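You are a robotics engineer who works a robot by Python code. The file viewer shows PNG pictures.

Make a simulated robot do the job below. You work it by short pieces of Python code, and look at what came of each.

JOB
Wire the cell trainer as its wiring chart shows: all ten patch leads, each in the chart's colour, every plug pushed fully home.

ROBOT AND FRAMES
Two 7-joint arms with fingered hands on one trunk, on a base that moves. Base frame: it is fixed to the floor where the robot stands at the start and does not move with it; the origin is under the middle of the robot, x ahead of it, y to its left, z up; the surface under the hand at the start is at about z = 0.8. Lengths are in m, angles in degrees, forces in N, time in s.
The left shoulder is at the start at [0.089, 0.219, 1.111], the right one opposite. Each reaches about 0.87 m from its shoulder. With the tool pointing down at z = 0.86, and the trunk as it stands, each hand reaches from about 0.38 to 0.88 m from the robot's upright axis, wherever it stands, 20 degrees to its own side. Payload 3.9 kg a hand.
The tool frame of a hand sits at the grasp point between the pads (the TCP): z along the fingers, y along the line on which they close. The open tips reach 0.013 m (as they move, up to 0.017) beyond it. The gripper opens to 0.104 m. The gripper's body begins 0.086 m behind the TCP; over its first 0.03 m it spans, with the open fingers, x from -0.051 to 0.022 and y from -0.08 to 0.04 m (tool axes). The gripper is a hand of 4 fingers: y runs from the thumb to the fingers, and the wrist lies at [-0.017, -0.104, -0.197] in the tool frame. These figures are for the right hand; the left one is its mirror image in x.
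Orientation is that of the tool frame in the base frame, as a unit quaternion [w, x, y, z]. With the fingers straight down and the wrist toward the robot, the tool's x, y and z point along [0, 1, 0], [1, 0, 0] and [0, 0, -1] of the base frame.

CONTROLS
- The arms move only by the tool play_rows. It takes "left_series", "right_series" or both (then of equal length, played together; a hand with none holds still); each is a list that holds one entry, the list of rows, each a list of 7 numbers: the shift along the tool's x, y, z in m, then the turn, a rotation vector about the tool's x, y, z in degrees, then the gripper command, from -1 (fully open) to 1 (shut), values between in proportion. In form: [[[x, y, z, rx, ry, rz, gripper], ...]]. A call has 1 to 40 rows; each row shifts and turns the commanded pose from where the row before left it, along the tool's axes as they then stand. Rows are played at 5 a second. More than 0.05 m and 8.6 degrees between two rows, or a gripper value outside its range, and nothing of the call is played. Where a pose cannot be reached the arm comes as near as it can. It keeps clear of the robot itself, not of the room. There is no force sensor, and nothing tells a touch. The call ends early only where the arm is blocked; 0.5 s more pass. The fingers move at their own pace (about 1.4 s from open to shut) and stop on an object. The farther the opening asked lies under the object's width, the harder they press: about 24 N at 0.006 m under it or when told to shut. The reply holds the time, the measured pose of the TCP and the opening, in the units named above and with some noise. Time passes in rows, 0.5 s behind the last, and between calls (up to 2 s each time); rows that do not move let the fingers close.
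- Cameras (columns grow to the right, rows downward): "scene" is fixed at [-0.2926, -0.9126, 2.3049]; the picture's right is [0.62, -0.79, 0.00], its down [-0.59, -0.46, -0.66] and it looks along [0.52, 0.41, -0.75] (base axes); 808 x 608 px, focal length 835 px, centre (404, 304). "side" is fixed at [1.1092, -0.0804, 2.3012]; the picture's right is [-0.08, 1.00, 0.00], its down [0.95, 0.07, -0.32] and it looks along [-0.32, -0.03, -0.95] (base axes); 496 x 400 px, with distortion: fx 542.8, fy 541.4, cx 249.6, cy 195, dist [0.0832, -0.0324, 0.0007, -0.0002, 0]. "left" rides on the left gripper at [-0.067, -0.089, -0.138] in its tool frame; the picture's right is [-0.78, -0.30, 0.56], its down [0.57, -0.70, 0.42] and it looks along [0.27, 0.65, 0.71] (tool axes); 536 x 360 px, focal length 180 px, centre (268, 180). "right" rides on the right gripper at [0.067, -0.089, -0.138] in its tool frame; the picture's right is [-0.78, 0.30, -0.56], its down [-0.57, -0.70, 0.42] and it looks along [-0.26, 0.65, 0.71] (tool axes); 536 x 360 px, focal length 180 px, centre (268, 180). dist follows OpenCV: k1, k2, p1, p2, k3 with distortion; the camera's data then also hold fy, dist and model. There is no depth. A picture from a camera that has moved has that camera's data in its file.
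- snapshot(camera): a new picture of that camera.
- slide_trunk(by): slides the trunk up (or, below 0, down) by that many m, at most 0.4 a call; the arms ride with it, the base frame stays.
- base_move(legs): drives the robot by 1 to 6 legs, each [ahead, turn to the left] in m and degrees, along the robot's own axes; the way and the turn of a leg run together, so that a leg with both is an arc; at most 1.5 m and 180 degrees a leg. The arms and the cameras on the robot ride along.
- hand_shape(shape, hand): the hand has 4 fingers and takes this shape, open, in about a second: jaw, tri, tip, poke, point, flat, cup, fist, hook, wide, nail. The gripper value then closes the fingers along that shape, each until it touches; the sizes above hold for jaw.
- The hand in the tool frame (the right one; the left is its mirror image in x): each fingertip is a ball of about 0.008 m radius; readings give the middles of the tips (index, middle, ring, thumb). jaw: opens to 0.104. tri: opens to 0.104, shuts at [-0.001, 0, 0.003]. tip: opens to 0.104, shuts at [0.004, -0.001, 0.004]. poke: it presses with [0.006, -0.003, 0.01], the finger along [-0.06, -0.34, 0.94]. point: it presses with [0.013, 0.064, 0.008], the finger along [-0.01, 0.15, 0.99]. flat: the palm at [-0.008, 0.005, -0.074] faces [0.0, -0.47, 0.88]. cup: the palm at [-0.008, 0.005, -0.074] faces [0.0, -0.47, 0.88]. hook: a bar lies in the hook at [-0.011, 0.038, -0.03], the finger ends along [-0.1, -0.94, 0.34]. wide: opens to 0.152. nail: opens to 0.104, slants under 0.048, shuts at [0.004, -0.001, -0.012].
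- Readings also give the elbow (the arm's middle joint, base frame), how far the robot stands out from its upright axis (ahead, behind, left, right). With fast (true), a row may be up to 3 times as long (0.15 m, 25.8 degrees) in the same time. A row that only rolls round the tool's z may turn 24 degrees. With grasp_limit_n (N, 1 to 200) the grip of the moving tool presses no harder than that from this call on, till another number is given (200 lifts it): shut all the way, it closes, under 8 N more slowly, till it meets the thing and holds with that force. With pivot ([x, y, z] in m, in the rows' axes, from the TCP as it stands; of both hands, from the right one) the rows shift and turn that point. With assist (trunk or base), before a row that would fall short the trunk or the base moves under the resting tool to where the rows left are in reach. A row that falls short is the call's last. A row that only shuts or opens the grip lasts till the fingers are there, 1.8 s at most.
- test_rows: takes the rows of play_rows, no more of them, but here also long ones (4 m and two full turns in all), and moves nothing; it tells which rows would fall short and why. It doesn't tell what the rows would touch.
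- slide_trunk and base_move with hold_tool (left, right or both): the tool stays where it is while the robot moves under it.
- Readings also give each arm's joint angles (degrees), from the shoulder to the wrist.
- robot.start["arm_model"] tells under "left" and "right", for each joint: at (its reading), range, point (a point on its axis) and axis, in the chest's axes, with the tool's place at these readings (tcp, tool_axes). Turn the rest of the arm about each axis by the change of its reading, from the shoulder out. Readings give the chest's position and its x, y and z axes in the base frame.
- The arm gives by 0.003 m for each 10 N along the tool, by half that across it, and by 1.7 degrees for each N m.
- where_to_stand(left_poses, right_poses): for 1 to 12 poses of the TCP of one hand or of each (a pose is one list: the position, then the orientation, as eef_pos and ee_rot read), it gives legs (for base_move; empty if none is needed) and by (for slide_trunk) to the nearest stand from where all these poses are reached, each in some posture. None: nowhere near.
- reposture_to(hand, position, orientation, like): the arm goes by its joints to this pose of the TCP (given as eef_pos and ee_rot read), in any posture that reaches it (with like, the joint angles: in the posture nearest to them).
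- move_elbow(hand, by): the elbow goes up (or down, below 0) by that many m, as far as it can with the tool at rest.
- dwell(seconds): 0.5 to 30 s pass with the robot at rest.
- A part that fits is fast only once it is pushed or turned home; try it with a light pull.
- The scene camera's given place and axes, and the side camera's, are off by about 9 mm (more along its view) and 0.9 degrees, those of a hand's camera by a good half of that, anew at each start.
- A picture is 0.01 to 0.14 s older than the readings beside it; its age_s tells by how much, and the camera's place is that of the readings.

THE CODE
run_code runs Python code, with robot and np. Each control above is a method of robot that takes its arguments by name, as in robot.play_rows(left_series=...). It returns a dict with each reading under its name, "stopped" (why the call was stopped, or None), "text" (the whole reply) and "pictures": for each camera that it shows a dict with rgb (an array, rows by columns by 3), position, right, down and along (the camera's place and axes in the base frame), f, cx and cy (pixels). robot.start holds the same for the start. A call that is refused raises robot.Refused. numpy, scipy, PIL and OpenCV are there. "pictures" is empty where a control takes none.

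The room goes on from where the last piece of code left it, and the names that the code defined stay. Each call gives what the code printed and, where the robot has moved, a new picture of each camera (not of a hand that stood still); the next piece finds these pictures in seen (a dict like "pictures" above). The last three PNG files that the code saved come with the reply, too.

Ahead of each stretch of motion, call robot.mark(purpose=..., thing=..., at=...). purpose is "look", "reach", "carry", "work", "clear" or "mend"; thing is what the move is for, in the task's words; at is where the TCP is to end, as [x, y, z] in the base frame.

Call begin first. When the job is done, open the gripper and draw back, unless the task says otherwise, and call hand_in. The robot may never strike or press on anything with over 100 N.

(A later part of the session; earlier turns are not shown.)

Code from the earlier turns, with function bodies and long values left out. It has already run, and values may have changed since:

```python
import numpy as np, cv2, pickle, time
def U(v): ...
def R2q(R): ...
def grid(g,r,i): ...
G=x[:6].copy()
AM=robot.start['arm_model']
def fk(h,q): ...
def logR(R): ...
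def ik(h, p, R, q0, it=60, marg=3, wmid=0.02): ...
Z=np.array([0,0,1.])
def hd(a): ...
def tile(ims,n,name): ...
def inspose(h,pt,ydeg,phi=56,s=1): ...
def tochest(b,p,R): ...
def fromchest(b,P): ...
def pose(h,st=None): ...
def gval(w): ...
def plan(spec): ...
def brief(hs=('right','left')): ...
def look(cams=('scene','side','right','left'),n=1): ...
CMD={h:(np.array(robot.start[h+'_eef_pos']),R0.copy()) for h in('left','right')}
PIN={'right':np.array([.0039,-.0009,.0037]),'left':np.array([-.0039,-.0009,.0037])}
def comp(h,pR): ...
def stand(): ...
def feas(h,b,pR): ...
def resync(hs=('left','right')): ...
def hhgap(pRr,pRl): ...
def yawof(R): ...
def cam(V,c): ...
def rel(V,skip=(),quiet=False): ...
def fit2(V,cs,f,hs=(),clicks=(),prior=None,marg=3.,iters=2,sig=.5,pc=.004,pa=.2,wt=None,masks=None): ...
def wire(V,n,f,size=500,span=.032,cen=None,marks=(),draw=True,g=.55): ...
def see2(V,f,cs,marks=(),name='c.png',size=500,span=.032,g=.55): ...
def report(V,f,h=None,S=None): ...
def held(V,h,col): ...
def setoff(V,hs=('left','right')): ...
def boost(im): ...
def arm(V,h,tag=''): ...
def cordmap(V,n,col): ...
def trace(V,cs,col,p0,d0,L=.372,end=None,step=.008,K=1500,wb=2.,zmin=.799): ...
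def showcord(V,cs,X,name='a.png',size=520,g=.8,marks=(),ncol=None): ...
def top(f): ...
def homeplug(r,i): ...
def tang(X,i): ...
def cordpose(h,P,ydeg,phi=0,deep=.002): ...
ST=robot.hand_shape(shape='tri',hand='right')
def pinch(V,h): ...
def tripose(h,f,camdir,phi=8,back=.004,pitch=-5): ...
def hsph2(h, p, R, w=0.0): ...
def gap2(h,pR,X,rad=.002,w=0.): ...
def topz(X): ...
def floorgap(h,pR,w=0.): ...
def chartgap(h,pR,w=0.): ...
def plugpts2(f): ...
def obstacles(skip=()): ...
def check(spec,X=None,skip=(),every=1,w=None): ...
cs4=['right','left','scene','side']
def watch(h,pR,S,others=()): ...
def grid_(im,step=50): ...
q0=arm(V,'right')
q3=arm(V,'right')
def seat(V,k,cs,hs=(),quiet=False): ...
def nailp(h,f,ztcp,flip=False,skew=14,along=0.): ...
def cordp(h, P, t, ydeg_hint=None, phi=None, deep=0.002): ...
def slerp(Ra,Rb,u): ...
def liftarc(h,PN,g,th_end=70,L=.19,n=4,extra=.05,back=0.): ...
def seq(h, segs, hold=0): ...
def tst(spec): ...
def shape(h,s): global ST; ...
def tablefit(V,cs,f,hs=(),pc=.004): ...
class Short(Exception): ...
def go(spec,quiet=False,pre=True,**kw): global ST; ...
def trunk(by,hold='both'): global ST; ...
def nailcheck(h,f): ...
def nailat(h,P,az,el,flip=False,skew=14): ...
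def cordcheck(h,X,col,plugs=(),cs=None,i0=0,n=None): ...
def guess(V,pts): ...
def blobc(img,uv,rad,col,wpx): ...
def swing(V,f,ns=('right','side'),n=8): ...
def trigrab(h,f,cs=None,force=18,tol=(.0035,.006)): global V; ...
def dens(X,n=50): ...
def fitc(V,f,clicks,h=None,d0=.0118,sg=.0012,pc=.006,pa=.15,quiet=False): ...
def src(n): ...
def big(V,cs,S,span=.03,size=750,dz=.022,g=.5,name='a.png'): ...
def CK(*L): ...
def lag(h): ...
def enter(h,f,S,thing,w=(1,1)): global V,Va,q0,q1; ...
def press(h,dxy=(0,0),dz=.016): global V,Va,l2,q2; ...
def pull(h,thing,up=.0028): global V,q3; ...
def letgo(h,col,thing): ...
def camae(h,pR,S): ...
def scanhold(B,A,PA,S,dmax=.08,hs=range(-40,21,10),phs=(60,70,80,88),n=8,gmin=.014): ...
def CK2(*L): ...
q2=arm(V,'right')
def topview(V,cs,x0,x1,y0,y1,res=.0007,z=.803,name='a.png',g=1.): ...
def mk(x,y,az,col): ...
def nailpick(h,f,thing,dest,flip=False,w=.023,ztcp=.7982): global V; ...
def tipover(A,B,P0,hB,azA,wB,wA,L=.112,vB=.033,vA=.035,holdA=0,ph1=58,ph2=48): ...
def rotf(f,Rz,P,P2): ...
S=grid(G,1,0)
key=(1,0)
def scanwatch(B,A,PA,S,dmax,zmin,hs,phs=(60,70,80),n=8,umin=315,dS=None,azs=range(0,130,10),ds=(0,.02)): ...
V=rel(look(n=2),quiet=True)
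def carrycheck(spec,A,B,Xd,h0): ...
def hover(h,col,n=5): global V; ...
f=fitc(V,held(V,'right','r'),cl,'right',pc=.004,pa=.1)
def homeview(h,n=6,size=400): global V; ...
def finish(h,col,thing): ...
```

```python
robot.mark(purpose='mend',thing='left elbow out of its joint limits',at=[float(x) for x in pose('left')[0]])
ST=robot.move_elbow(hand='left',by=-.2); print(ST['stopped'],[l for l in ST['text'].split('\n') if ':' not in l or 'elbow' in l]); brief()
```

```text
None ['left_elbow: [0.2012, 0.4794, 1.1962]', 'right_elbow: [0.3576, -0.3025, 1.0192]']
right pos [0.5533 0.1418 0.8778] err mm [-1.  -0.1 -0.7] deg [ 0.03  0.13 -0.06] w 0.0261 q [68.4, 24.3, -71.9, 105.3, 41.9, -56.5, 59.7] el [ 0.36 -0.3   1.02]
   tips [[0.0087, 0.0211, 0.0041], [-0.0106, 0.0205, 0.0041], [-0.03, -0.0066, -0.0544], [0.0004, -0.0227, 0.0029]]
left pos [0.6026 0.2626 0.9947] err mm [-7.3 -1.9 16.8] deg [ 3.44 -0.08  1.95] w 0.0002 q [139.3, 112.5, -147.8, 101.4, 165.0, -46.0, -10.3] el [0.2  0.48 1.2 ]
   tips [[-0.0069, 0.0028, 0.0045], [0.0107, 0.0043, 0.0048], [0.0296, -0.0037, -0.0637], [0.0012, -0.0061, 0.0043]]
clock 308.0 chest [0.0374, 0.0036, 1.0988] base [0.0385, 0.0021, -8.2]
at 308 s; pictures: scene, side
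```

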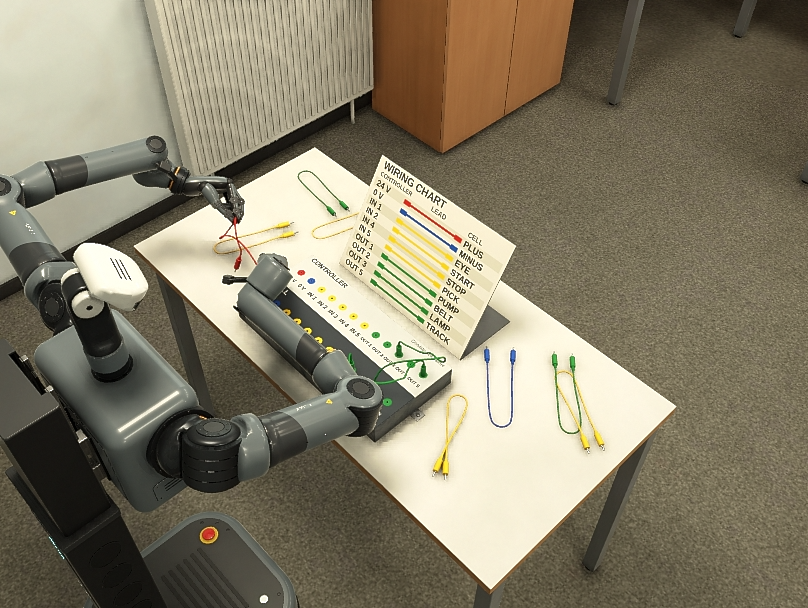

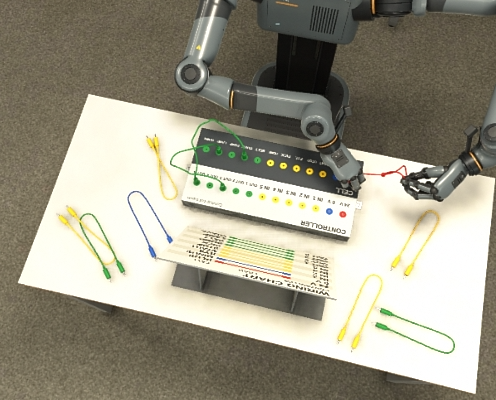

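```python
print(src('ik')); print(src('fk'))
def jac(h,q):
    p,R=fk(h,q)[:2]; J=np.zeros((6,7))
    for i in range(7):
        d=np.array(q,float); d[i]+=.1; p2,R2=fk(h,d)[:2]; J[:,i]=np.r_[(p2-p),logR(R2@R.T)*.3]/.1
    return J
def selfmotion(h,q,pc,Rc,sgn,n=60,b=None):
    q=np.array(q,float); prev=None; out=[]
    for k in range(n):
        for _ in range(4):
            p,R=fk(h,q)[:2]; J=jac(h,q); q=q+np.linalg.pinv(J,1e-5)@np.r_[pc-p,logR(Rc@R.T)*.3]
        nn=np.linalg.svd(J)[2][-1]
        if prev is None: nn=nn*np.sign(nn[0])*sgn
        else: nn=nn*np.sign(nn@prev)
        prev=nn; out.append((q.copy(),fromchest(b or stand(),fk(h,q)[2])[3])); q=q+nn*6
    return out
q=ST['left_joint angles']; pc,Rc=fk('left',q)[:2]
for sg_ in(1,-1):
    print(sg_); [print(a.round().tolist(),e.round(2)) for a,e in selfmotion('left',q,pc,Rc,sg_)[::6]]
print(AM['left']['axis'][:3],AM['left']['point'][:3])
```

```text
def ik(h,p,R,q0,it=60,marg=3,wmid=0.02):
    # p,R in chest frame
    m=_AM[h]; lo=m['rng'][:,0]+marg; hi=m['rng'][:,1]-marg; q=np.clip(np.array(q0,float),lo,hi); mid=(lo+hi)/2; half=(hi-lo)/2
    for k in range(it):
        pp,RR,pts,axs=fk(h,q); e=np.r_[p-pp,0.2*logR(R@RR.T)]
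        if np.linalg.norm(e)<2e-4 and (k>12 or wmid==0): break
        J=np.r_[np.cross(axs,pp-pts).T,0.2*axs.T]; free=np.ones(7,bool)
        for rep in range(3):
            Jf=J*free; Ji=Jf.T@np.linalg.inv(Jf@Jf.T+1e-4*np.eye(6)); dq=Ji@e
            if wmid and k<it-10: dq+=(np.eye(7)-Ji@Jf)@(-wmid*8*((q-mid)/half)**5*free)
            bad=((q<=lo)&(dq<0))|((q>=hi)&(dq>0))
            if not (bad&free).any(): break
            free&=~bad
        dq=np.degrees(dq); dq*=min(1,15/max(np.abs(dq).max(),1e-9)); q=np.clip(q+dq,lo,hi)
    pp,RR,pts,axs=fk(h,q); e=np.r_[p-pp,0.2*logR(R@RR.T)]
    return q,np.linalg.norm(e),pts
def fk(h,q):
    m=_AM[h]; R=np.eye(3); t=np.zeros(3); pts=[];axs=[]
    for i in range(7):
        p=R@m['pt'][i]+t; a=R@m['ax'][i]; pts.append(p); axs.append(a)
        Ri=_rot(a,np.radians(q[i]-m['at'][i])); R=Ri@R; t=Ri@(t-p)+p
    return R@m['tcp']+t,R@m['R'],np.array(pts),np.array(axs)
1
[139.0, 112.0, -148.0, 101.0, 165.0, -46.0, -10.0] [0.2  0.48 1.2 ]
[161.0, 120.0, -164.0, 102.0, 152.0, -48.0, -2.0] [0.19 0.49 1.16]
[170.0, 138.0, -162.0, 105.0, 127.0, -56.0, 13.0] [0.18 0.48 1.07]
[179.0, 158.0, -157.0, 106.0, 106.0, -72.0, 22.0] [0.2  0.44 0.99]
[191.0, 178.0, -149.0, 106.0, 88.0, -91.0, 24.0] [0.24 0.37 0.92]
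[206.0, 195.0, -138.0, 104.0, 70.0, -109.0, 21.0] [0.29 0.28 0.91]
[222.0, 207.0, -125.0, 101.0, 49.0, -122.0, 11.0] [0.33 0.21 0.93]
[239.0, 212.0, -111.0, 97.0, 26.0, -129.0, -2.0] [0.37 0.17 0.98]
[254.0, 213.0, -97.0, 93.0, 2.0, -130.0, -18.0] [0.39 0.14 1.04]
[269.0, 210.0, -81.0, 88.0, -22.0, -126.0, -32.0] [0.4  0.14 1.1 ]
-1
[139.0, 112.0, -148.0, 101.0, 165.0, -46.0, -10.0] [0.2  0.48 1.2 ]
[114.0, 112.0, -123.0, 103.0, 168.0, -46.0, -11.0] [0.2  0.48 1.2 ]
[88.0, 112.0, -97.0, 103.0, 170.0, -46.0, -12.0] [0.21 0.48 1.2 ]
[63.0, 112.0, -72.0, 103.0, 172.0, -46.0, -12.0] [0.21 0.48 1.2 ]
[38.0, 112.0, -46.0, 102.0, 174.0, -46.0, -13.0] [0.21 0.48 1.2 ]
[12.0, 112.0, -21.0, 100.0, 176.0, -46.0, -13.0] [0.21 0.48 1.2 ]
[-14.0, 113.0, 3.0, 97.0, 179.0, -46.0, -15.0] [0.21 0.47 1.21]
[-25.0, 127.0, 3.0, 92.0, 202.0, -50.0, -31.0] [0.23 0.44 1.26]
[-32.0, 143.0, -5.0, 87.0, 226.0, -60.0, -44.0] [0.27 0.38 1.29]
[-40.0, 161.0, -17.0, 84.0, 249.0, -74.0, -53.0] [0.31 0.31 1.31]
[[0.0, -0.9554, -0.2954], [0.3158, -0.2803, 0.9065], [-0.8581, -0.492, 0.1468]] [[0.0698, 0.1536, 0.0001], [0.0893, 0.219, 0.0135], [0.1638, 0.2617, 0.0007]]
at 308 s; pictures: none, as the robot has not moved
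```

```python
V=rel(look(n=3),quiet=True); P_=pinch(V,'left'); print(P_)
c1=guess(V,dict(right=(238,136),left=(287,291),scene=(237,263)))
f1=fit2(V,cs4,dict(c=c1,a=U([-.3,0,-1]),col='r'),pc=.01,pa=.4,iters=4); report(V,f1); print(f1['c']-P_)
XS=trace(V,cs4,'r',top(f1),-f1['a'],L=.112,end=P_,plugs=[f1],K=800); hm=homeplug(1,0)
XL=trace(V,cs4,'r',top(hm),Z,L=.248,end=P_,plugs=[f1],K=1500)
print(XS[::2].round(3).tolist()); print(XL[::3].round(3).tolist()); showcord(V,cs4,np.r_[XL,XS[::-1]],size=450,ncol=2)
```

```text
[0.601  0.2616 0.9922]
[0.552  0.2231 0.9088] [[-2.19, 0.09], [0.24, -2.61], [-0.75, 0.56]]
c [0.5557 0.2252 0.9059] lean(deg x,y) [-18.9  12.4] sd [0.36 0.32 0.24] rms 0.27
[-0.0453 -0.0364 -0.0863]
[[0.563, 0.221, 0.926], [0.568, 0.22, 0.941], [0.57, 0.224, 0.956], [0.572, 0.23, 0.971], [0.576, 0.237, 0.985], [0.584, 0.244, 0.997], [0.596, 0.254, 1.0], [0.607, 0.263, 0.994]]
[[0.558, 0.142, 0.888], [0.558, 0.149, 0.911], [0.564, 0.164, 0.929], [0.571, 0.185, 0.938], [0.574, 0.205, 0.95], [0.572, 0.225, 0.963], [0.576, 0.236, 0.983], [0.587, 0.247, 1.001], [0.604, 0.262, 0.994], [0.617, 0.277, 0.981], [0.618, 0.273, 0.961]]
at 308 s; pictures: a.png
```

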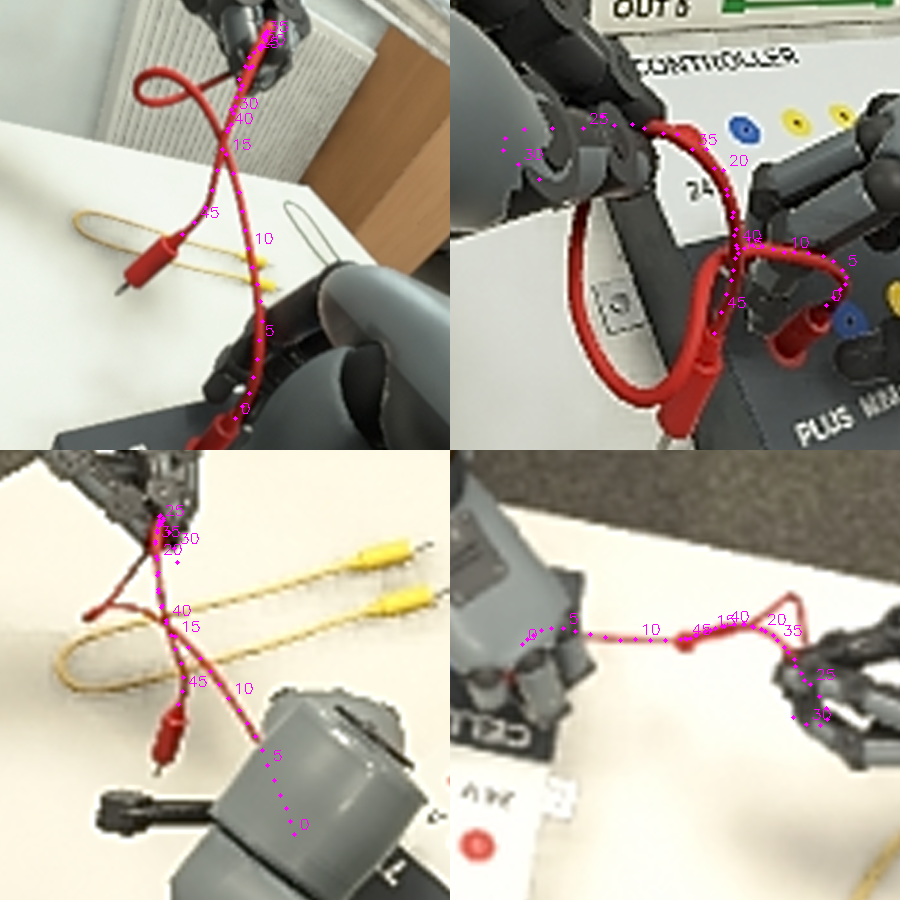

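```python
V=rel(look(n=12),quiet=True); Cx=np.array([.571,.226,.961])
tile([boost(wire(V,n,None,500,.035,cen=Cx,draw=False,g=.8)) for n in cs4[:3]],3,'a.png')
for n in cs4: print(n,(cam(V,n)['t']-Cx).round(3))
```

```text
right [-0.132 -0.116  0.06 ]
left [-0.036  0.126  0.164]
scene [-0.864 -1.138  1.34 ]
side [ 0.535 -0.307  1.337]
at 308 s; pictures: a.png
```

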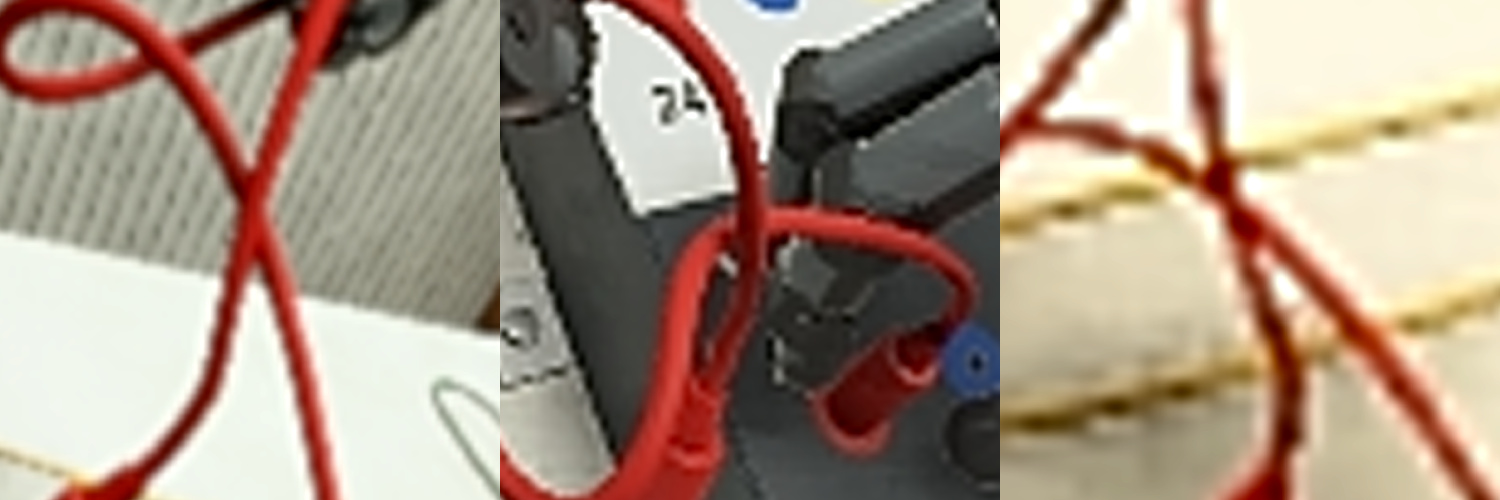

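```python
q0_=np.array(ST['left_joint angles']); b=stand(); T0=top(homeplug(1,0))
for P,hl,ph in(([.592,.225,1.012],-10,62),([.588,.20,1.03],-5,62),([.59,.21,1.02],0,70)):
    H=cordpose('left',np.array(P),hl,ph,deep=.004); pc,Rc=tochest(b,*H)
    for like in([65,100,-70,115,140,-35,20],[60,85,-62,125,110,-25,50],[55,60,-55,125,70,-20,80]):
        q,e,pts=ik('left',pc,Rc,like,wmid=0,it=80); path=[fk('left',q0_+(q-q0_)*u) for u in np.linspace(0,1,21)]
        Pp=np.array([fromchest(b,(x[0]+x[1]@PIN['left'])[None])[0] for x in path]); ang=max(np.degrees(np.linalg.norm(logR(x[1]@path[0][1].T))) for x in path)
        print(P,q.round().tolist(),round(e,4),'max span',np.linalg.norm(Pp-T0,axis=1).max().round(3),'zmin',Pp[:,2].min().round(3),'mid',Pp[10].round(3),'turn',round(ang))
```

```text
[0.592, 0.225, 1.012] [131.0, 118.0, -136.0, 112.0, 161.0, -37.0, -1.0] 0.0002 max span 0.163 zmin 0.992 mid [0.597 0.239 0.999] turn 7
[0.592, 0.225, 1.012] [131.0, 118.0, -136.0, 112.0, 161.0, -37.0, -1.0] 0.0001 max span 0.163 zmin 0.992 mid [0.597 0.239 0.999] turn 7
[0.592, 0.225, 1.012] [-29.0, 98.0, 30.0, 110.0, 155.0, -38.0, 8.0] 0.0001 max span 0.166 zmin 0.981 mid [0.612 0.207 0.983] turn 7
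[0.588, 0.2, 1.03] [97.0, 119.0, -100.0, 122.0, 161.0, -27.0, 7.0] 0.0001 max span 0.163 zmin 0.992 mid [0.598 0.225 1.009] turn 11
[0.588, 0.2, 1.03] [97.0, 119.0, -100.0, 122.0, 161.0, -27.0, 7.0] 0.0001 max span 0.163 zmin 0.992 mid [0.598 0.225 1.009] turn 11
[0.588, 0.2, 1.03] [97.0, 119.0, -100.0, 122.0, 161.0, -27.0, 7.0] 0.0001 max span 0.163 zmin 0.992 mid [0.598 0.225 1.009] turn 11
[0.59, 0.21, 1.02] [125.0, 124.0, -131.0, 122.0, 161.0, -25.0, 6.0] 0.0 max span 0.163 zmin 0.992 mid [0.597 0.228 1.   ] turn 20
[0.59, 0.21, 1.02] [125.0, 125.0, -131.0, 122.0, 161.0, -25.0, 6.0] 0.0 max span 0.163 zmin 0.992 mid [0.597 0.228 0.999] turn 20
[0.59, 0.21, 1.02] [23.0, 123.0, -53.0, 128.0, 56.0, 30.0, 114.0] 0.0 max span 0.274 zmin 0.94 mid [0.673 0.378 0.961] turn 40
at 308 s; pictures: none, as the robot has not moved
```

```python
rng=np.random.default_rng(0)
def allsol(h,b,pR,n=40):
    pc,Rc=tochest(b,*pR); m=np.array(AM[h]['range']); out=[]
    for k in range(n):
        q,e,pts=ik(h,pc,Rc,rng.uniform(m[:,0],m[:,1]),it=70,marg=6,wmid=0)
        if e<5e-4 and all(np.abs(q-o[0]).max()>22 for o in out): out.append((q,fromchest(b,pts)[3]))
    return sorted(out,key=lambda o:o[0][1])
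for bz in(b[3],1.2):
  for P,hl,ph in(([.588,.20,1.03],-5,62),([.59,.14,1.04],5,62),([.70,.16,1.0],5,65)):
    H=cordpose('left',np.array(P),hl,ph,deep=.004); print(bz,P)
    for q,e in allsol('left',b[:3]+(bz,),H,30): print('    ',q.round().astype(int).tolist(),e.round(2))
```

```text
1.0988 [0.588, 0.2, 1.03]
     [28, 7, 50, 108, -122, 109, -161] [0.31 0.24 0.86]
     [23, 11, 37, 127, 65, -105, 42] [0.29 0.25 0.85]
     [135, 20, 141, 106, -72, -96, -57] [0.37 0.15 1.32]
     [8, 34, 28, 127, 81, -82, 48] [0.23 0.37 0.87]
     [4, 45, 25, 105, -85, 71, -152] [0.22 0.42 0.91]
     [-7, 62, 25, 126, 101, -54, 48] [0.18 0.47 0.97]
     [-13, 78, 13, 106, -49, 42, -166] [0.17 0.5  1.04]
     [-38, 97, 22, 111, -11, 29, 166] [0.17 0.5  1.14]
     [-45, 98, 47, 119, 148, -28, 20] [0.16 0.5  1.16]
     [96, 119, -119, 120, 5, 28, 149] [0.17 0.49 1.19]
     [104, 120, -107, 123, 158, -27, 9] [0.17 0.49 1.19]
     [10, 126, -21, 112, -158, -32, -21] [0.19 0.45 1.26]
1.0988 [0.59, 0.14, 1.04]
     [140, 1, 140, 120, -56, -93, -49] [0.33 0.05 1.31]
     [19, 5, 23, 137, 46, -97, 52] [0.27 0.22 0.84]
     [14, 20, 30, 119, -117, 84, -139] [0.25 0.31 0.85]
     [0, 58, 17, 117, -93, 51, -129] [0.2  0.46 0.95]
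     [-57, 102, 47, 134, 63, -7, 105] [0.17 0.49 1.17]
     [110, 118, -130, 131, -3, 5, 162] [0.17 0.49 1.18]
     [97, 118, -115, 138, 36, -1, 125] [0.17 0.49 1.19]
     [24, 124, -25, 135, 149, -1, 38] [0.18 0.46 1.26]
     [11, 128, -13, 125, -158, -9, -12] [0.19 0.44 1.27]
1.0988 [0.7, 0.16, 1.0]
     [35, -1, 49, 97, -138, 92, -166] [0.33 0.18 0.87]
     [31, 2, 30, 112, 43, -89, 36] [0.32 0.2  0.87]
     [18, 29, 13, 113, 62, -68, 52] [0.28 0.33 0.87]
     [18, 34, 17, 92, -104, 63, -149] [0.28 0.36 0.89]
     [16, 64, -7, 92, -74, 38, -149] [0.26 0.45 0.98]
     [22, 82, -29, 96, -42, 21, -166] [0.26 0.48 1.06]
     [117, 91, -131, 99, -154, -17, -26] [0.29 0.44 1.24]
     [35, 92, -51, 103, -7, 13, 166] [0.26 0.48 1.11]
     [54, 97, -73, 111, 33, 8, 131] [0.26 0.47 1.15]
     [72, 98, -91, 115, 56, 8, 110] [0.27 0.47 1.17]
     [-58, 130, 35, 108, 82, 19, 99] [0.28 0.43 1.23]
     [-60, 132, 45, 91, -148, -20, -26] [0.28 0.42 1.23]
1.2 [0.588, 0.2, 1.03]
     [11, 6, 34, 124, 64, -96, 28] [0.23 0.24 0.92]
     [114, 12, 139, 105, -54, -105, -62] [0.42 0.13 1.32]
     [-4, 39, 19, 102, -84, 64, -166] [0.17 0.4  0.98]
     [-19, 97, 8, 116, 158, -23, -1] [0.19 0.5  1.24]
     [5, 110, -39, 121, 41, 24, 112] [0.2  0.49 1.28]
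     [-39, 127, 10, 102, -135, -36, -52] [0.25 0.44 1.34]
1.2 [0.59, 0.14, 1.04]
     [12, -13, 26, 134, 38, -94, 30] [0.21 0.15 0.93]
     [121, -6, 141, 120, -39, -100, -54] [0.38 0.04 1.32]
     [1, 13, 25, 116, -116, 73, -154] [0.18 0.29 0.92]
     [-8, 35, 8, 135, 59, -55, 58] [0.15 0.38 0.97]
     [-8, 49, 10, 114, -94, 43, -143] [0.16 0.44 1.01]
     [-14, 67, 1, 134, 61, -28, 76] [0.16 0.48 1.09]
     [-11, 85, -9, 117, -49, 10, -166] [0.18 0.5  1.17]
     [-14, 89, -11, 130, 25, -5, 122] [0.18 0.5  1.19]
     [122, 108, -141, 133, 146, 6, 18] [0.22 0.48 1.3 ]
     [92, 108, -108, 124, -158, -4, -36] [0.22 0.48 1.3 ]
     [96, 109, -112, 132, 158, 4, 7] [0.22 0.48 1.3 ]
     [-59, 116, 42, 114, -138, -9, -50] [0.23 0.47 1.31]
     [-34, 136, 4, 112, -99, -28, -77] [0.26 0.41 1.37]
1.2 [0.7, 0.16, 1.0]
     [22, -1, 30, 107, 46, -80, 25] [0.27 0.19 0.94]
     [108, 3, 140, 92, -35, -91, -47] [0.42 0.1  1.27]
     [11, 29, 13, 87, -100, 55, -163] [0.25 0.34 0.96]
     [11, 56, -12, 87, -69, 32, -166] [0.25 0.43 1.04]
     [19, 75, -38, 94, -22, 15, 165] [0.26 0.47 1.12]
     [30, 85, -44, 110, 108, -5, 47] [0.27 0.47 1.18]
     [32, 85, -56, 108, 50, 5, 102] [0.27 0.47 1.18]
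     [38, 87, -52, 108, 133, -6, 26] [0.28 0.47 1.2 ]
     [85, 88, -115, 111, 92, 19, 74] [0.31 0.45 1.27]
     [70, 89, -88, 96, -158, -15, -35] [0.31 0.45 1.25]
     [55, 90, -80, 111, 84, 9, 76] [0.29 0.47 1.23]
at 308 s; pictures: none, as the robot has not moved
```

```python
def leave(h,dest,mid=None):
    pr,Rr=CMD[h]; sg=1 if h=='right' else -1; out=hd(yawof(Rr)-90*sg)
    return [(pr+out*.02+[0,0,.022],Rr,.014),(pr+out*.04+[0,0,.066],slerp(Rr,dest[1],.3))]+([mid] if mid else [])+[dest]
Wr=inspose('right',np.array([.62,.005,.975]),20,25,-1)
spec={'right':dict(wps=leave('right',Wr),v=.028,g=gval(.030),gr=(.5,.501))}
print([gap2('right',q,obstacles(()),.006,.026)[0] for q in plan(spec)['right'][0][:5]])
robot.mark(purpose='clear',thing='red plug in PLUS',at=[float(x) for x in Wr[0]])
go(spec)
H=cordpose('left',np.array([.592,.222,1.012]),-10,62,deep=.004); q,e,_=ik('left',*tochest(stand(),*H),[-22,88,28,113,140,-42,18],wmid=0,it=80); print(q.round(),e)
path=[fk('left',q0_+(q-q0_)*u) for u in np.linspace(0,1,21)]; Pp=np.array([fromchest(stand(),(x[0]+x[1]@PIN['left'])[None])[0] for x in path]); print(np.linalg.norm(Pp-T0,axis=1).max(),Pp[::4].round(3).tolist(),R2q(H[1]))
```

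```text
[6.6, 4.8, 11.5, 35.2, 59.2]
10 rows, clock 310.9
  right [0.6208 0.0049 0.9796] err [0.7 0.7 0.6] w 0.0299 q [69, 43, -55, 107, 68, -59, 57]
[-20.  89.  25. 114. 141. -40.  18.] 1.3333036113813884e-05
0.16376994342429604 [[0.601, 0.26, 0.992], [0.61, 0.239, 0.993], [0.61, 0.195, 0.98], [0.601, 0.16, 0.973], [0.595, 0.163, 0.984], [0.592, 0.218, 1.01]] [0.3441186473362789, 0.6498798329134069, 0.5587525575660319, -0.38345030804696223]
at 311 s; pictures: scene, right, side
```

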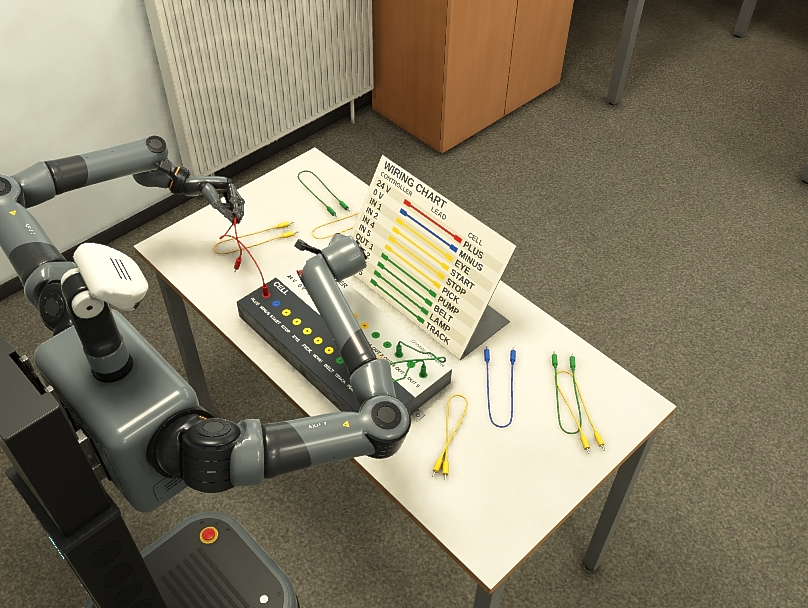

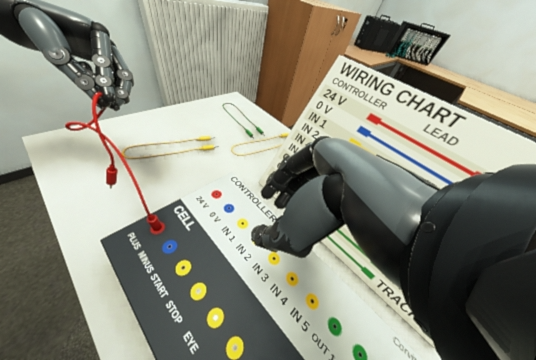

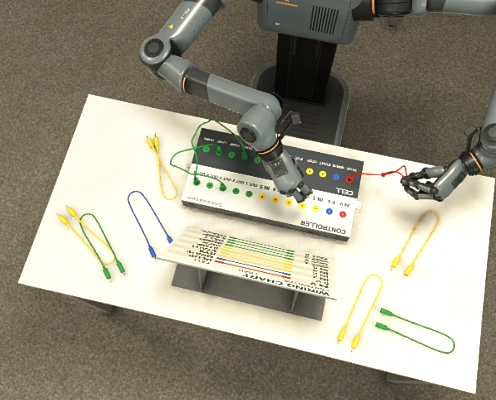

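```python
b=stand(); dS1=f1['tip']-P_
for P,hl,ph in(([.59,.215,1.025],-5,60),([.588,.20,1.035],0,58),([.59,.215,1.025],0,55),([.59,.215,1.025],5,55)):
    H=cordpose('left',np.array(P),hl,ph,deep=.004); pc,Rc=tochest(b,*H); q,e,_=ik('left',pc,Rc,[-5,60,25,125,100,-50,48],wmid=0,it=80)
    for sg_ in(1,-1):
        for qq,el in selfmotion('left',q,pc,Rc,sg_,n=40)[::3]:
            if not(85<qq[1]<111 and abs(qq[4])<160 and qq[0]>-60 and abs(qq[2])<140): continue
            path=[fk('left',q0_+(qq-q0_)*u) for u in np.linspace(0,1,15)]; Pp=np.array([fromchest(b,(x[0]+x[1]@PIN['left'])[None])[0] for x in path])
            dev=np.linalg.norm(Pp-np.linspace(Pp[0],Pp[-1],15),axis=1).max()
            print(P,hl,qq.round().astype(int).tolist(),'dev %.3f span %.3f zmin %.3f'%(dev,np.linalg.norm(Pp-T0,axis=1).max(),Pp[:,2].min()),'tip-plug %.3f'%np.linalg.norm(Pp+dS1-T0,axis=1).min())
```

```text
[0.59, 0.215, 1.025] -5 [-29, 90, 34, 120, 131, -34, 31] dev 0.092 span 0.163 zmin 0.969 tip-plug 0.021
[0.59, 0.215, 1.025] -5 [-38, 95, 41, 118, 140, -31, 24] dev 0.070 span 0.164 zmin 0.974 tip-plug 0.019
[0.59, 0.215, 1.025] -5 [-49, 99, 50, 117, 148, -30, 18] dev 0.054 span 0.165 zmin 0.978 tip-plug 0.022
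[0.588, 0.2, 1.035] 0 [-37, 91, 41, 127, 116, -28, 48] dev 0.091 span 0.163 zmin 0.961 tip-plug 0.024
[0.588, 0.2, 1.035] 0 [-49, 95, 51, 126, 123, -25, 43] dev 0.076 span 0.163 zmin 0.965 tip-plug 0.019
[0.59, 0.215, 1.025] 0 [-28, 85, 34, 127, 108, -35, 49] dev 0.115 span 0.163 zmin 0.953 tip-plug 0.023
[0.59, 0.215, 1.025] 0 [-39, 91, 42, 126, 116, -30, 45] dev 0.092 span 0.163 zmin 0.957 tip-plug 0.021
[0.59, 0.215, 1.025] 0 [-50, 95, 52, 125, 123, -26, 40] dev 0.076 span 0.163 zmin 0.960 tip-plug 0.023
[0.59, 0.215, 1.025] 5 [-34, 86, 38, 131, 97, -31, 61] dev 0.118 span 0.163 zmin 0.940 tip-plug 0.022
[0.59, 0.215, 1.025] 5 [-46, 91, 47, 130, 103, -25, 59] dev 0.098 span 0.163 zmin 0.943 tip-plug 0.023
[0.59, 0.215, 1.025] 5 [-59, 94, 57, 129, 108, -21, 56] dev 0.087 span 0.163 zmin 0.944 tip-plug 0.026
at 311 s; pictures: none, as the robot has not moved
```

```python
H1=cordpose('left',np.array([.592,.195,1.03]),8,56,deep=.004)
spec={'left':dict(wps=[cordpose('left',np.array([.602,.245,1.005]),-3,57,deep=.004),H1],v=.016,w=5)}
print(robot.test_rows(left_series=[plan(spec)['left'][2]])['text'][:300])
robot.mark(purpose='carry',thing='red lead: second plug toward 24 V',at=[float(x) for x in H1[0]])
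go(spec); brief(['left'])
```

```text
every row is in reach
left fingertips at the last pose, as now bent (base frame): [[0.59, 0.181, 1.046], [0.59, 0.193, 1.032], [0.568, 0.255, 1.058], [0.581, 0.185, 1.04]]
8 rows, clock 312.9
  left [0.5866 0.1872 1.043 ] err [-5.5 -7.2 12.2] w 0.0002 q [107, 127, -113, 143, 78, -20, 84]
left pos [0.5866 0.1872 1.043 ] err mm [-5.5 -7.2 12.2] deg [3.66 0.1  1.7 ] w 0.0002 q [107.2, 126.9, -112.6, 142.6, 77.6, -20.2, 84.2] el [0.13 0.49 1.18]
   tips [[-0.0069, 0.0028, 0.0045], [0.0107, 0.0043, 0.0048], [0.0296, -0.0037, -0.0637], [0.0012, -0.0061, 0.0043]]
clock 312.9 chest [0.0375, 0.0035, 1.0988] base [0.0385, 0.0021, -8.2]
at 313 s; pictures: scene, left, side
```

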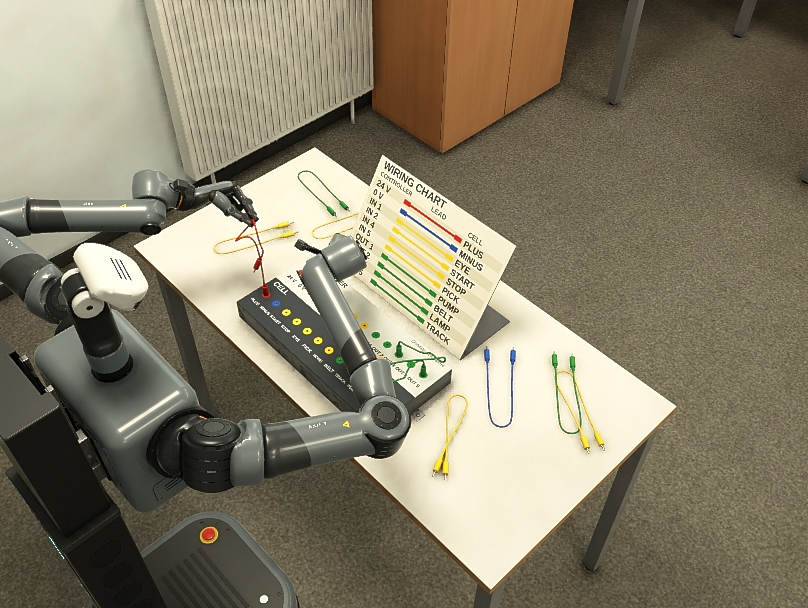

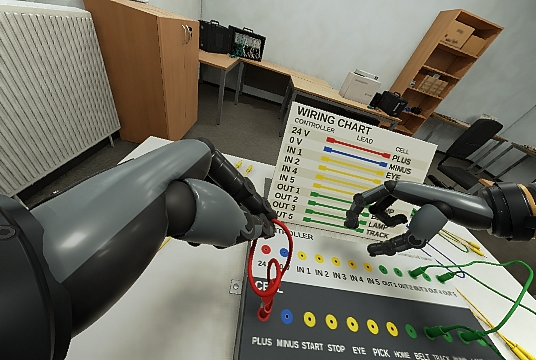

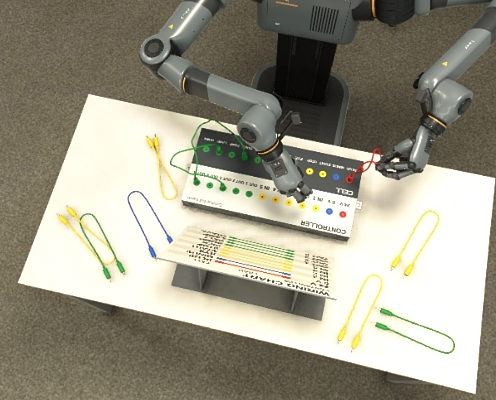

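```python
resync(['left']); V=rel(look(n=3),quiet=True); setoff(V); P_=pinch(V,'left'); print(P_,yawof(CMD['left'][1]))
c1=guess(V,dict(left=(273,285),scene=(258,264)))
f1=fit2(V,cs4,dict(c=c1,a=U([-.3,0,-1]),col='r'),pc=.01,pa=.4,iters=4); report(V,f1); print(f1['c']-P_)
tile([boost(wire(V,n,f1,450,.08,cen=np.array([.565,.16,.97]),draw=True,g=.8)) for n in cs4],4,'a.png')
```

```text
[0.5879 0.1864 1.0393] 11.499630556597603
[0.564  0.1535 0.9462] [[-0.25, 0.92], [1.51, -1.36]]
c [0.5625 0.1469 0.9448] lean(deg x,y) [-27.4  -7.1] sd [0.28 0.35 0.32] rms 0.34
[-0.0253 -0.0395 -0.0945]
at 314 s; pictures: a.png
```

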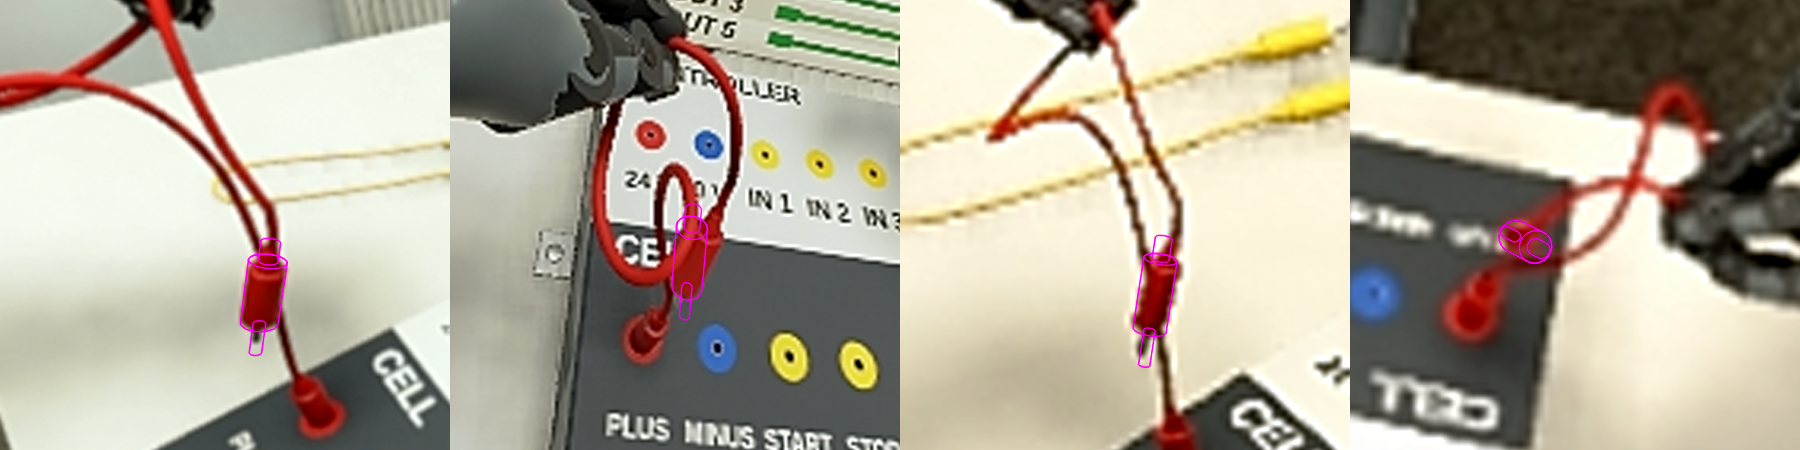

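```python
S=grid(G,0,0); key=(0,0); print(S)
wl=[cordpose('left',np.array(p),hh,ph,deep=.004) for p,hh,ph in(([.60,.135,1.04],6,58),([.645,.128,1.03],6,60),([.677,.172,1.005],6,62))]
fp=dict(f1,c=np.array([.647,.128,.914]),a=U([-.38,0,-1]))
PG_=tripose('right',fp,hd(112),phi=23,back=.005,pitch=3); pre=(PG_[0]-hd(112)*.042+Z*.008,PG_[1]); print(yawof(PG_[1]),hhgap(PG_,wl[-1]),feas('right',stand(),PG_))
TL=seq('left',[dict(wps=wl,v=.014,ramp=3)]); TR=seq('right',[dict(wps=[pre],v=.02)],hold=len(TL)-5)
spec={'left':dict(T=TL),'right':dict(T=TR)}
check(spec,every=2)
```

```text
[0.6613 0.1266 0.8531]
23.789143307417714 (0.038, (23, 0)) [ 84.9163   9.3714 -59.8807  56.0024  90.2068 -69.6048  42.3971]
 0 hh  160 | l [0.587 0.184 1.043] floor 173.0 chart 280 plugs 145.3 laid (359.1, (0, 47)) | r [0.62  0.004 0.979] floor 111.0 chart 171 plugs 161.4 laid (169.0, (4, 47))
 2 hh  136 | l [0.589 0.159 1.043] floor 170.9 chart 269 plugs 139.9 laid (336.8, (0, 47)) | r [0.62  0.004 0.979] floor 111.0 chart 171 plugs 161.4 laid (169.0, (4, 47))
 4 hh  111 | l [0.599 0.135 1.041] floor 166.6 chart 252 plugs 139.7 laid (317.7, (0, 47)) | r [0.62  0.004 0.979] floor 111.0 chart 171 plugs 161.4 laid (169.0, (4, 47))
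 6 hh   98 | l [0.624 0.129 1.036] floor 160.6 chart 226 plugs 144.5 laid (317.6, (0, 47)) | r [0.62  0.004 0.979] floor 111.0 chart 171 plugs 161.4 laid (169.0, (4, 47))
 8 hh   95 | l [0.651 0.129 1.028] floor 151.9 chart 200 plugs 147.8 laid (324.0, (0, 47)) | r [0.62  0.004 0.979] floor 111.0 chart 171 plugs 161.4 laid (169.0, (4, 47))
10 hh   95 | l [0.668 0.147 1.017] floor 144.2 chart 186 plugs 145.5 laid (343.3, (0, 47)) | r [0.629 0.021 0.969] floor 99.1 chart 158 plugs 146.3 laid (180.4, (43, 46))
12 hh   88 | l [0.676 0.169 1.007] floor 136.5 chart 184 plugs 144.6 laid (362.4, (0, 48)) | r [0.648 0.055 0.95 ] floor 75.5 chart 131 plugs 120.7 laid (203.6, (45, 46))
14 hh   74 | l [0.677 0.172 1.006] floor 135.7 chart 184 plugs 144.6 laid (364.9, (0, 48)) | r [0.664 0.084 0.933] floor 55.2 chart 105 plugs 105.9 laid (227.4, (45, 93))
15 hh   73 | l [0.677 0.172 1.006] floor 135.7 chart 184 plugs 144.6 laid (364.9, (0, 48)) | r [0.666 0.089 0.93 ] floor 52.3 chart 101 plugs 104.5 laid (230.3, (45, 93))
16 rows: every row is in reach
at 314 s; pictures: scene, side
```

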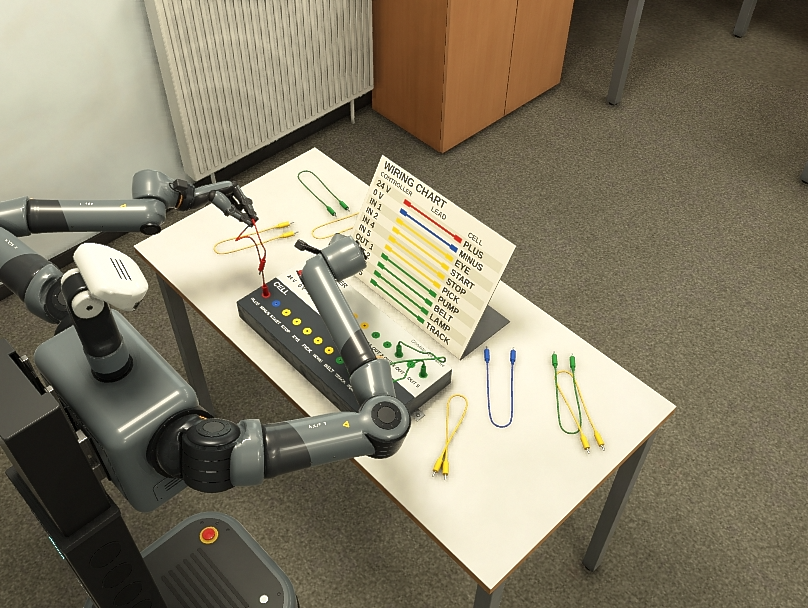

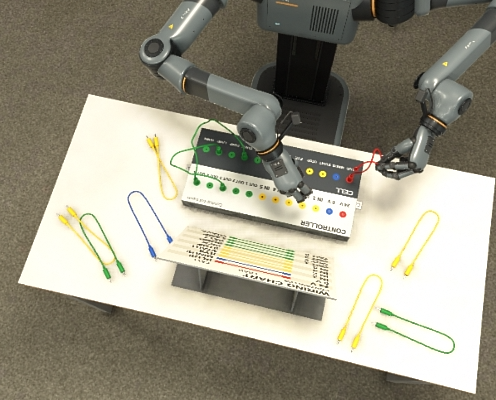

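```python
robot.mark(purpose='reach',thing='red plug for 24 V',at=[float(x) for x in PG_[0]])
go(spec)
V=rel(look(n=1),quiet=True); V=rel(look(n=2),quiet=True); setoff(V); P_=pinch(V,'left')
f1=fit2(V,cs4,fp,hs=['right'],pc=.015,pa=.4,iters=4); report(V,f1); see2(V,f1,cs4,span=.05,g=.7,size=300)
```

```text
16 rows, clock 319.9
  left [0.6767 0.1719 1.0067] err [-0.3  0.4  0.8] w 0.0002 q [42, 102, -61, 115, 25, 7, 138]
  right [0.6659 0.0891 0.9315] err [-0.3  0.5  1.4] w 0.0299 q [84, 12, -56, 55, 90, -73, 38]
c [0.6512 0.1278 0.9122] lean(deg x,y) [-18.5   6.4] sd [0.29 0.27 0.36] rms 0.24
at 320 s; pictures: scene, right, left, side, c.png
```

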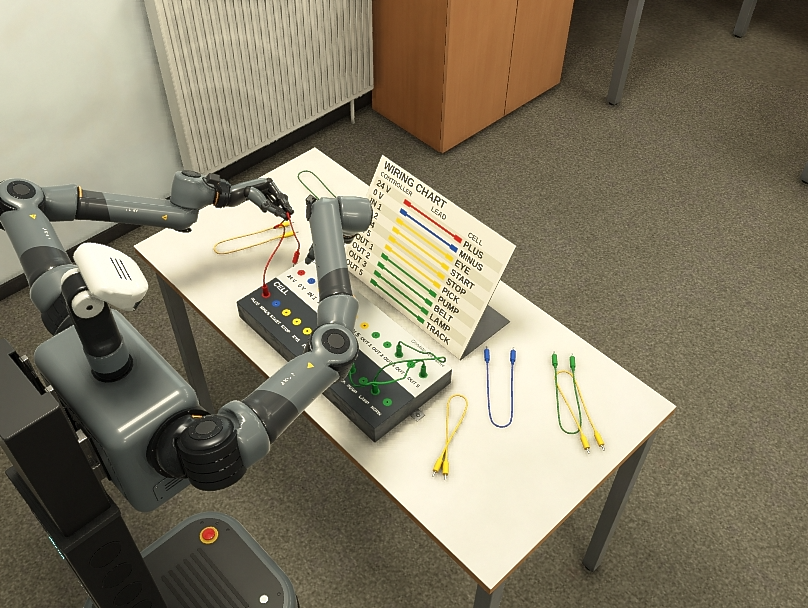

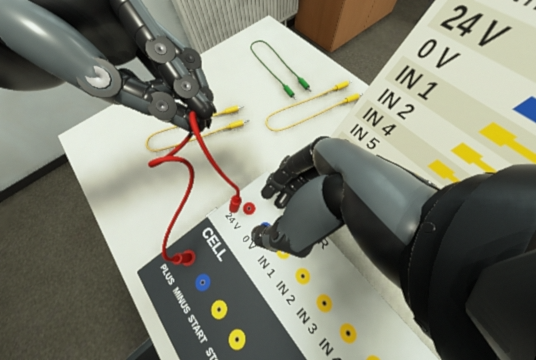

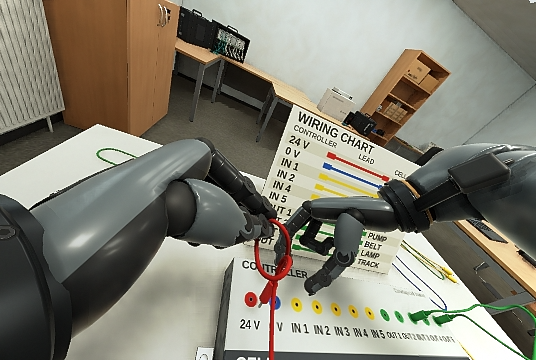

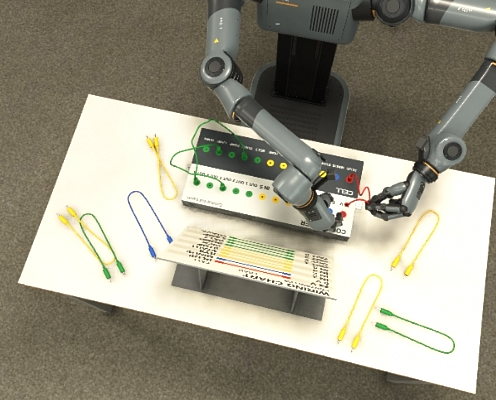

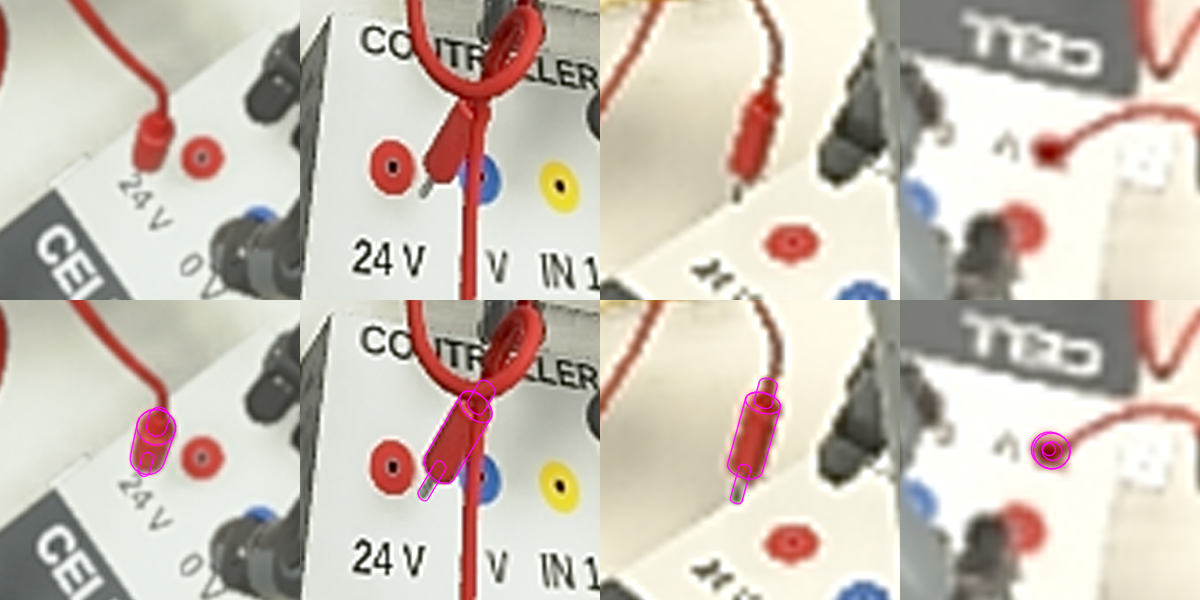

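```python
XS=trace(V,cs4,'r',top(f1),-f1['a'],L=.112,end=P_,plugs=[f1],K=600); print(XS[::2].round(3).tolist())
PG_=tripose('right',f1,hd(112),phi=20,back=.0055,pitch=0); print(hhgap(PG_,CMD['left']),gap2('right',PG_,XS[1:],.002,.03))
go({'right':dict(wps=[comp('right',PG_)],v=.012)},quiet=True)
f1,ok,e,al=trigrab('right',f1,cs=['right','left'])
```

```text
[[0.658, 0.125, 0.933], [0.662, 0.125, 0.948], [0.662, 0.129, 0.963], [0.662, 0.136, 0.978], [0.663, 0.142, 0.993], [0.666, 0.149, 1.006], [0.673, 0.161, 1.014], [0.679, 0.173, 1.006]]
(0.043, (4, 0)) (21.6, (10, 0))
c [0.6521 0.1292 0.9126] lean(deg x,y) [-19.    8.9] sd [0.38 0.36 0.47] rms 0.27
   in hand c [-1.7  1.6  7.5] a [-0.295  0.013  0.955] tips along [-6.1 -0.6 -5.4] dist [24.3 23.4 24.7]
axis off centre mm [0.5 1.5] tips along -4.0
closed [[6.5, 8.8, 3.8], [-11.0, 6.3, 4.0], [0.2, -12.5, 3.2]]
at 323 s; pictures: scene, right, side, c.png
```

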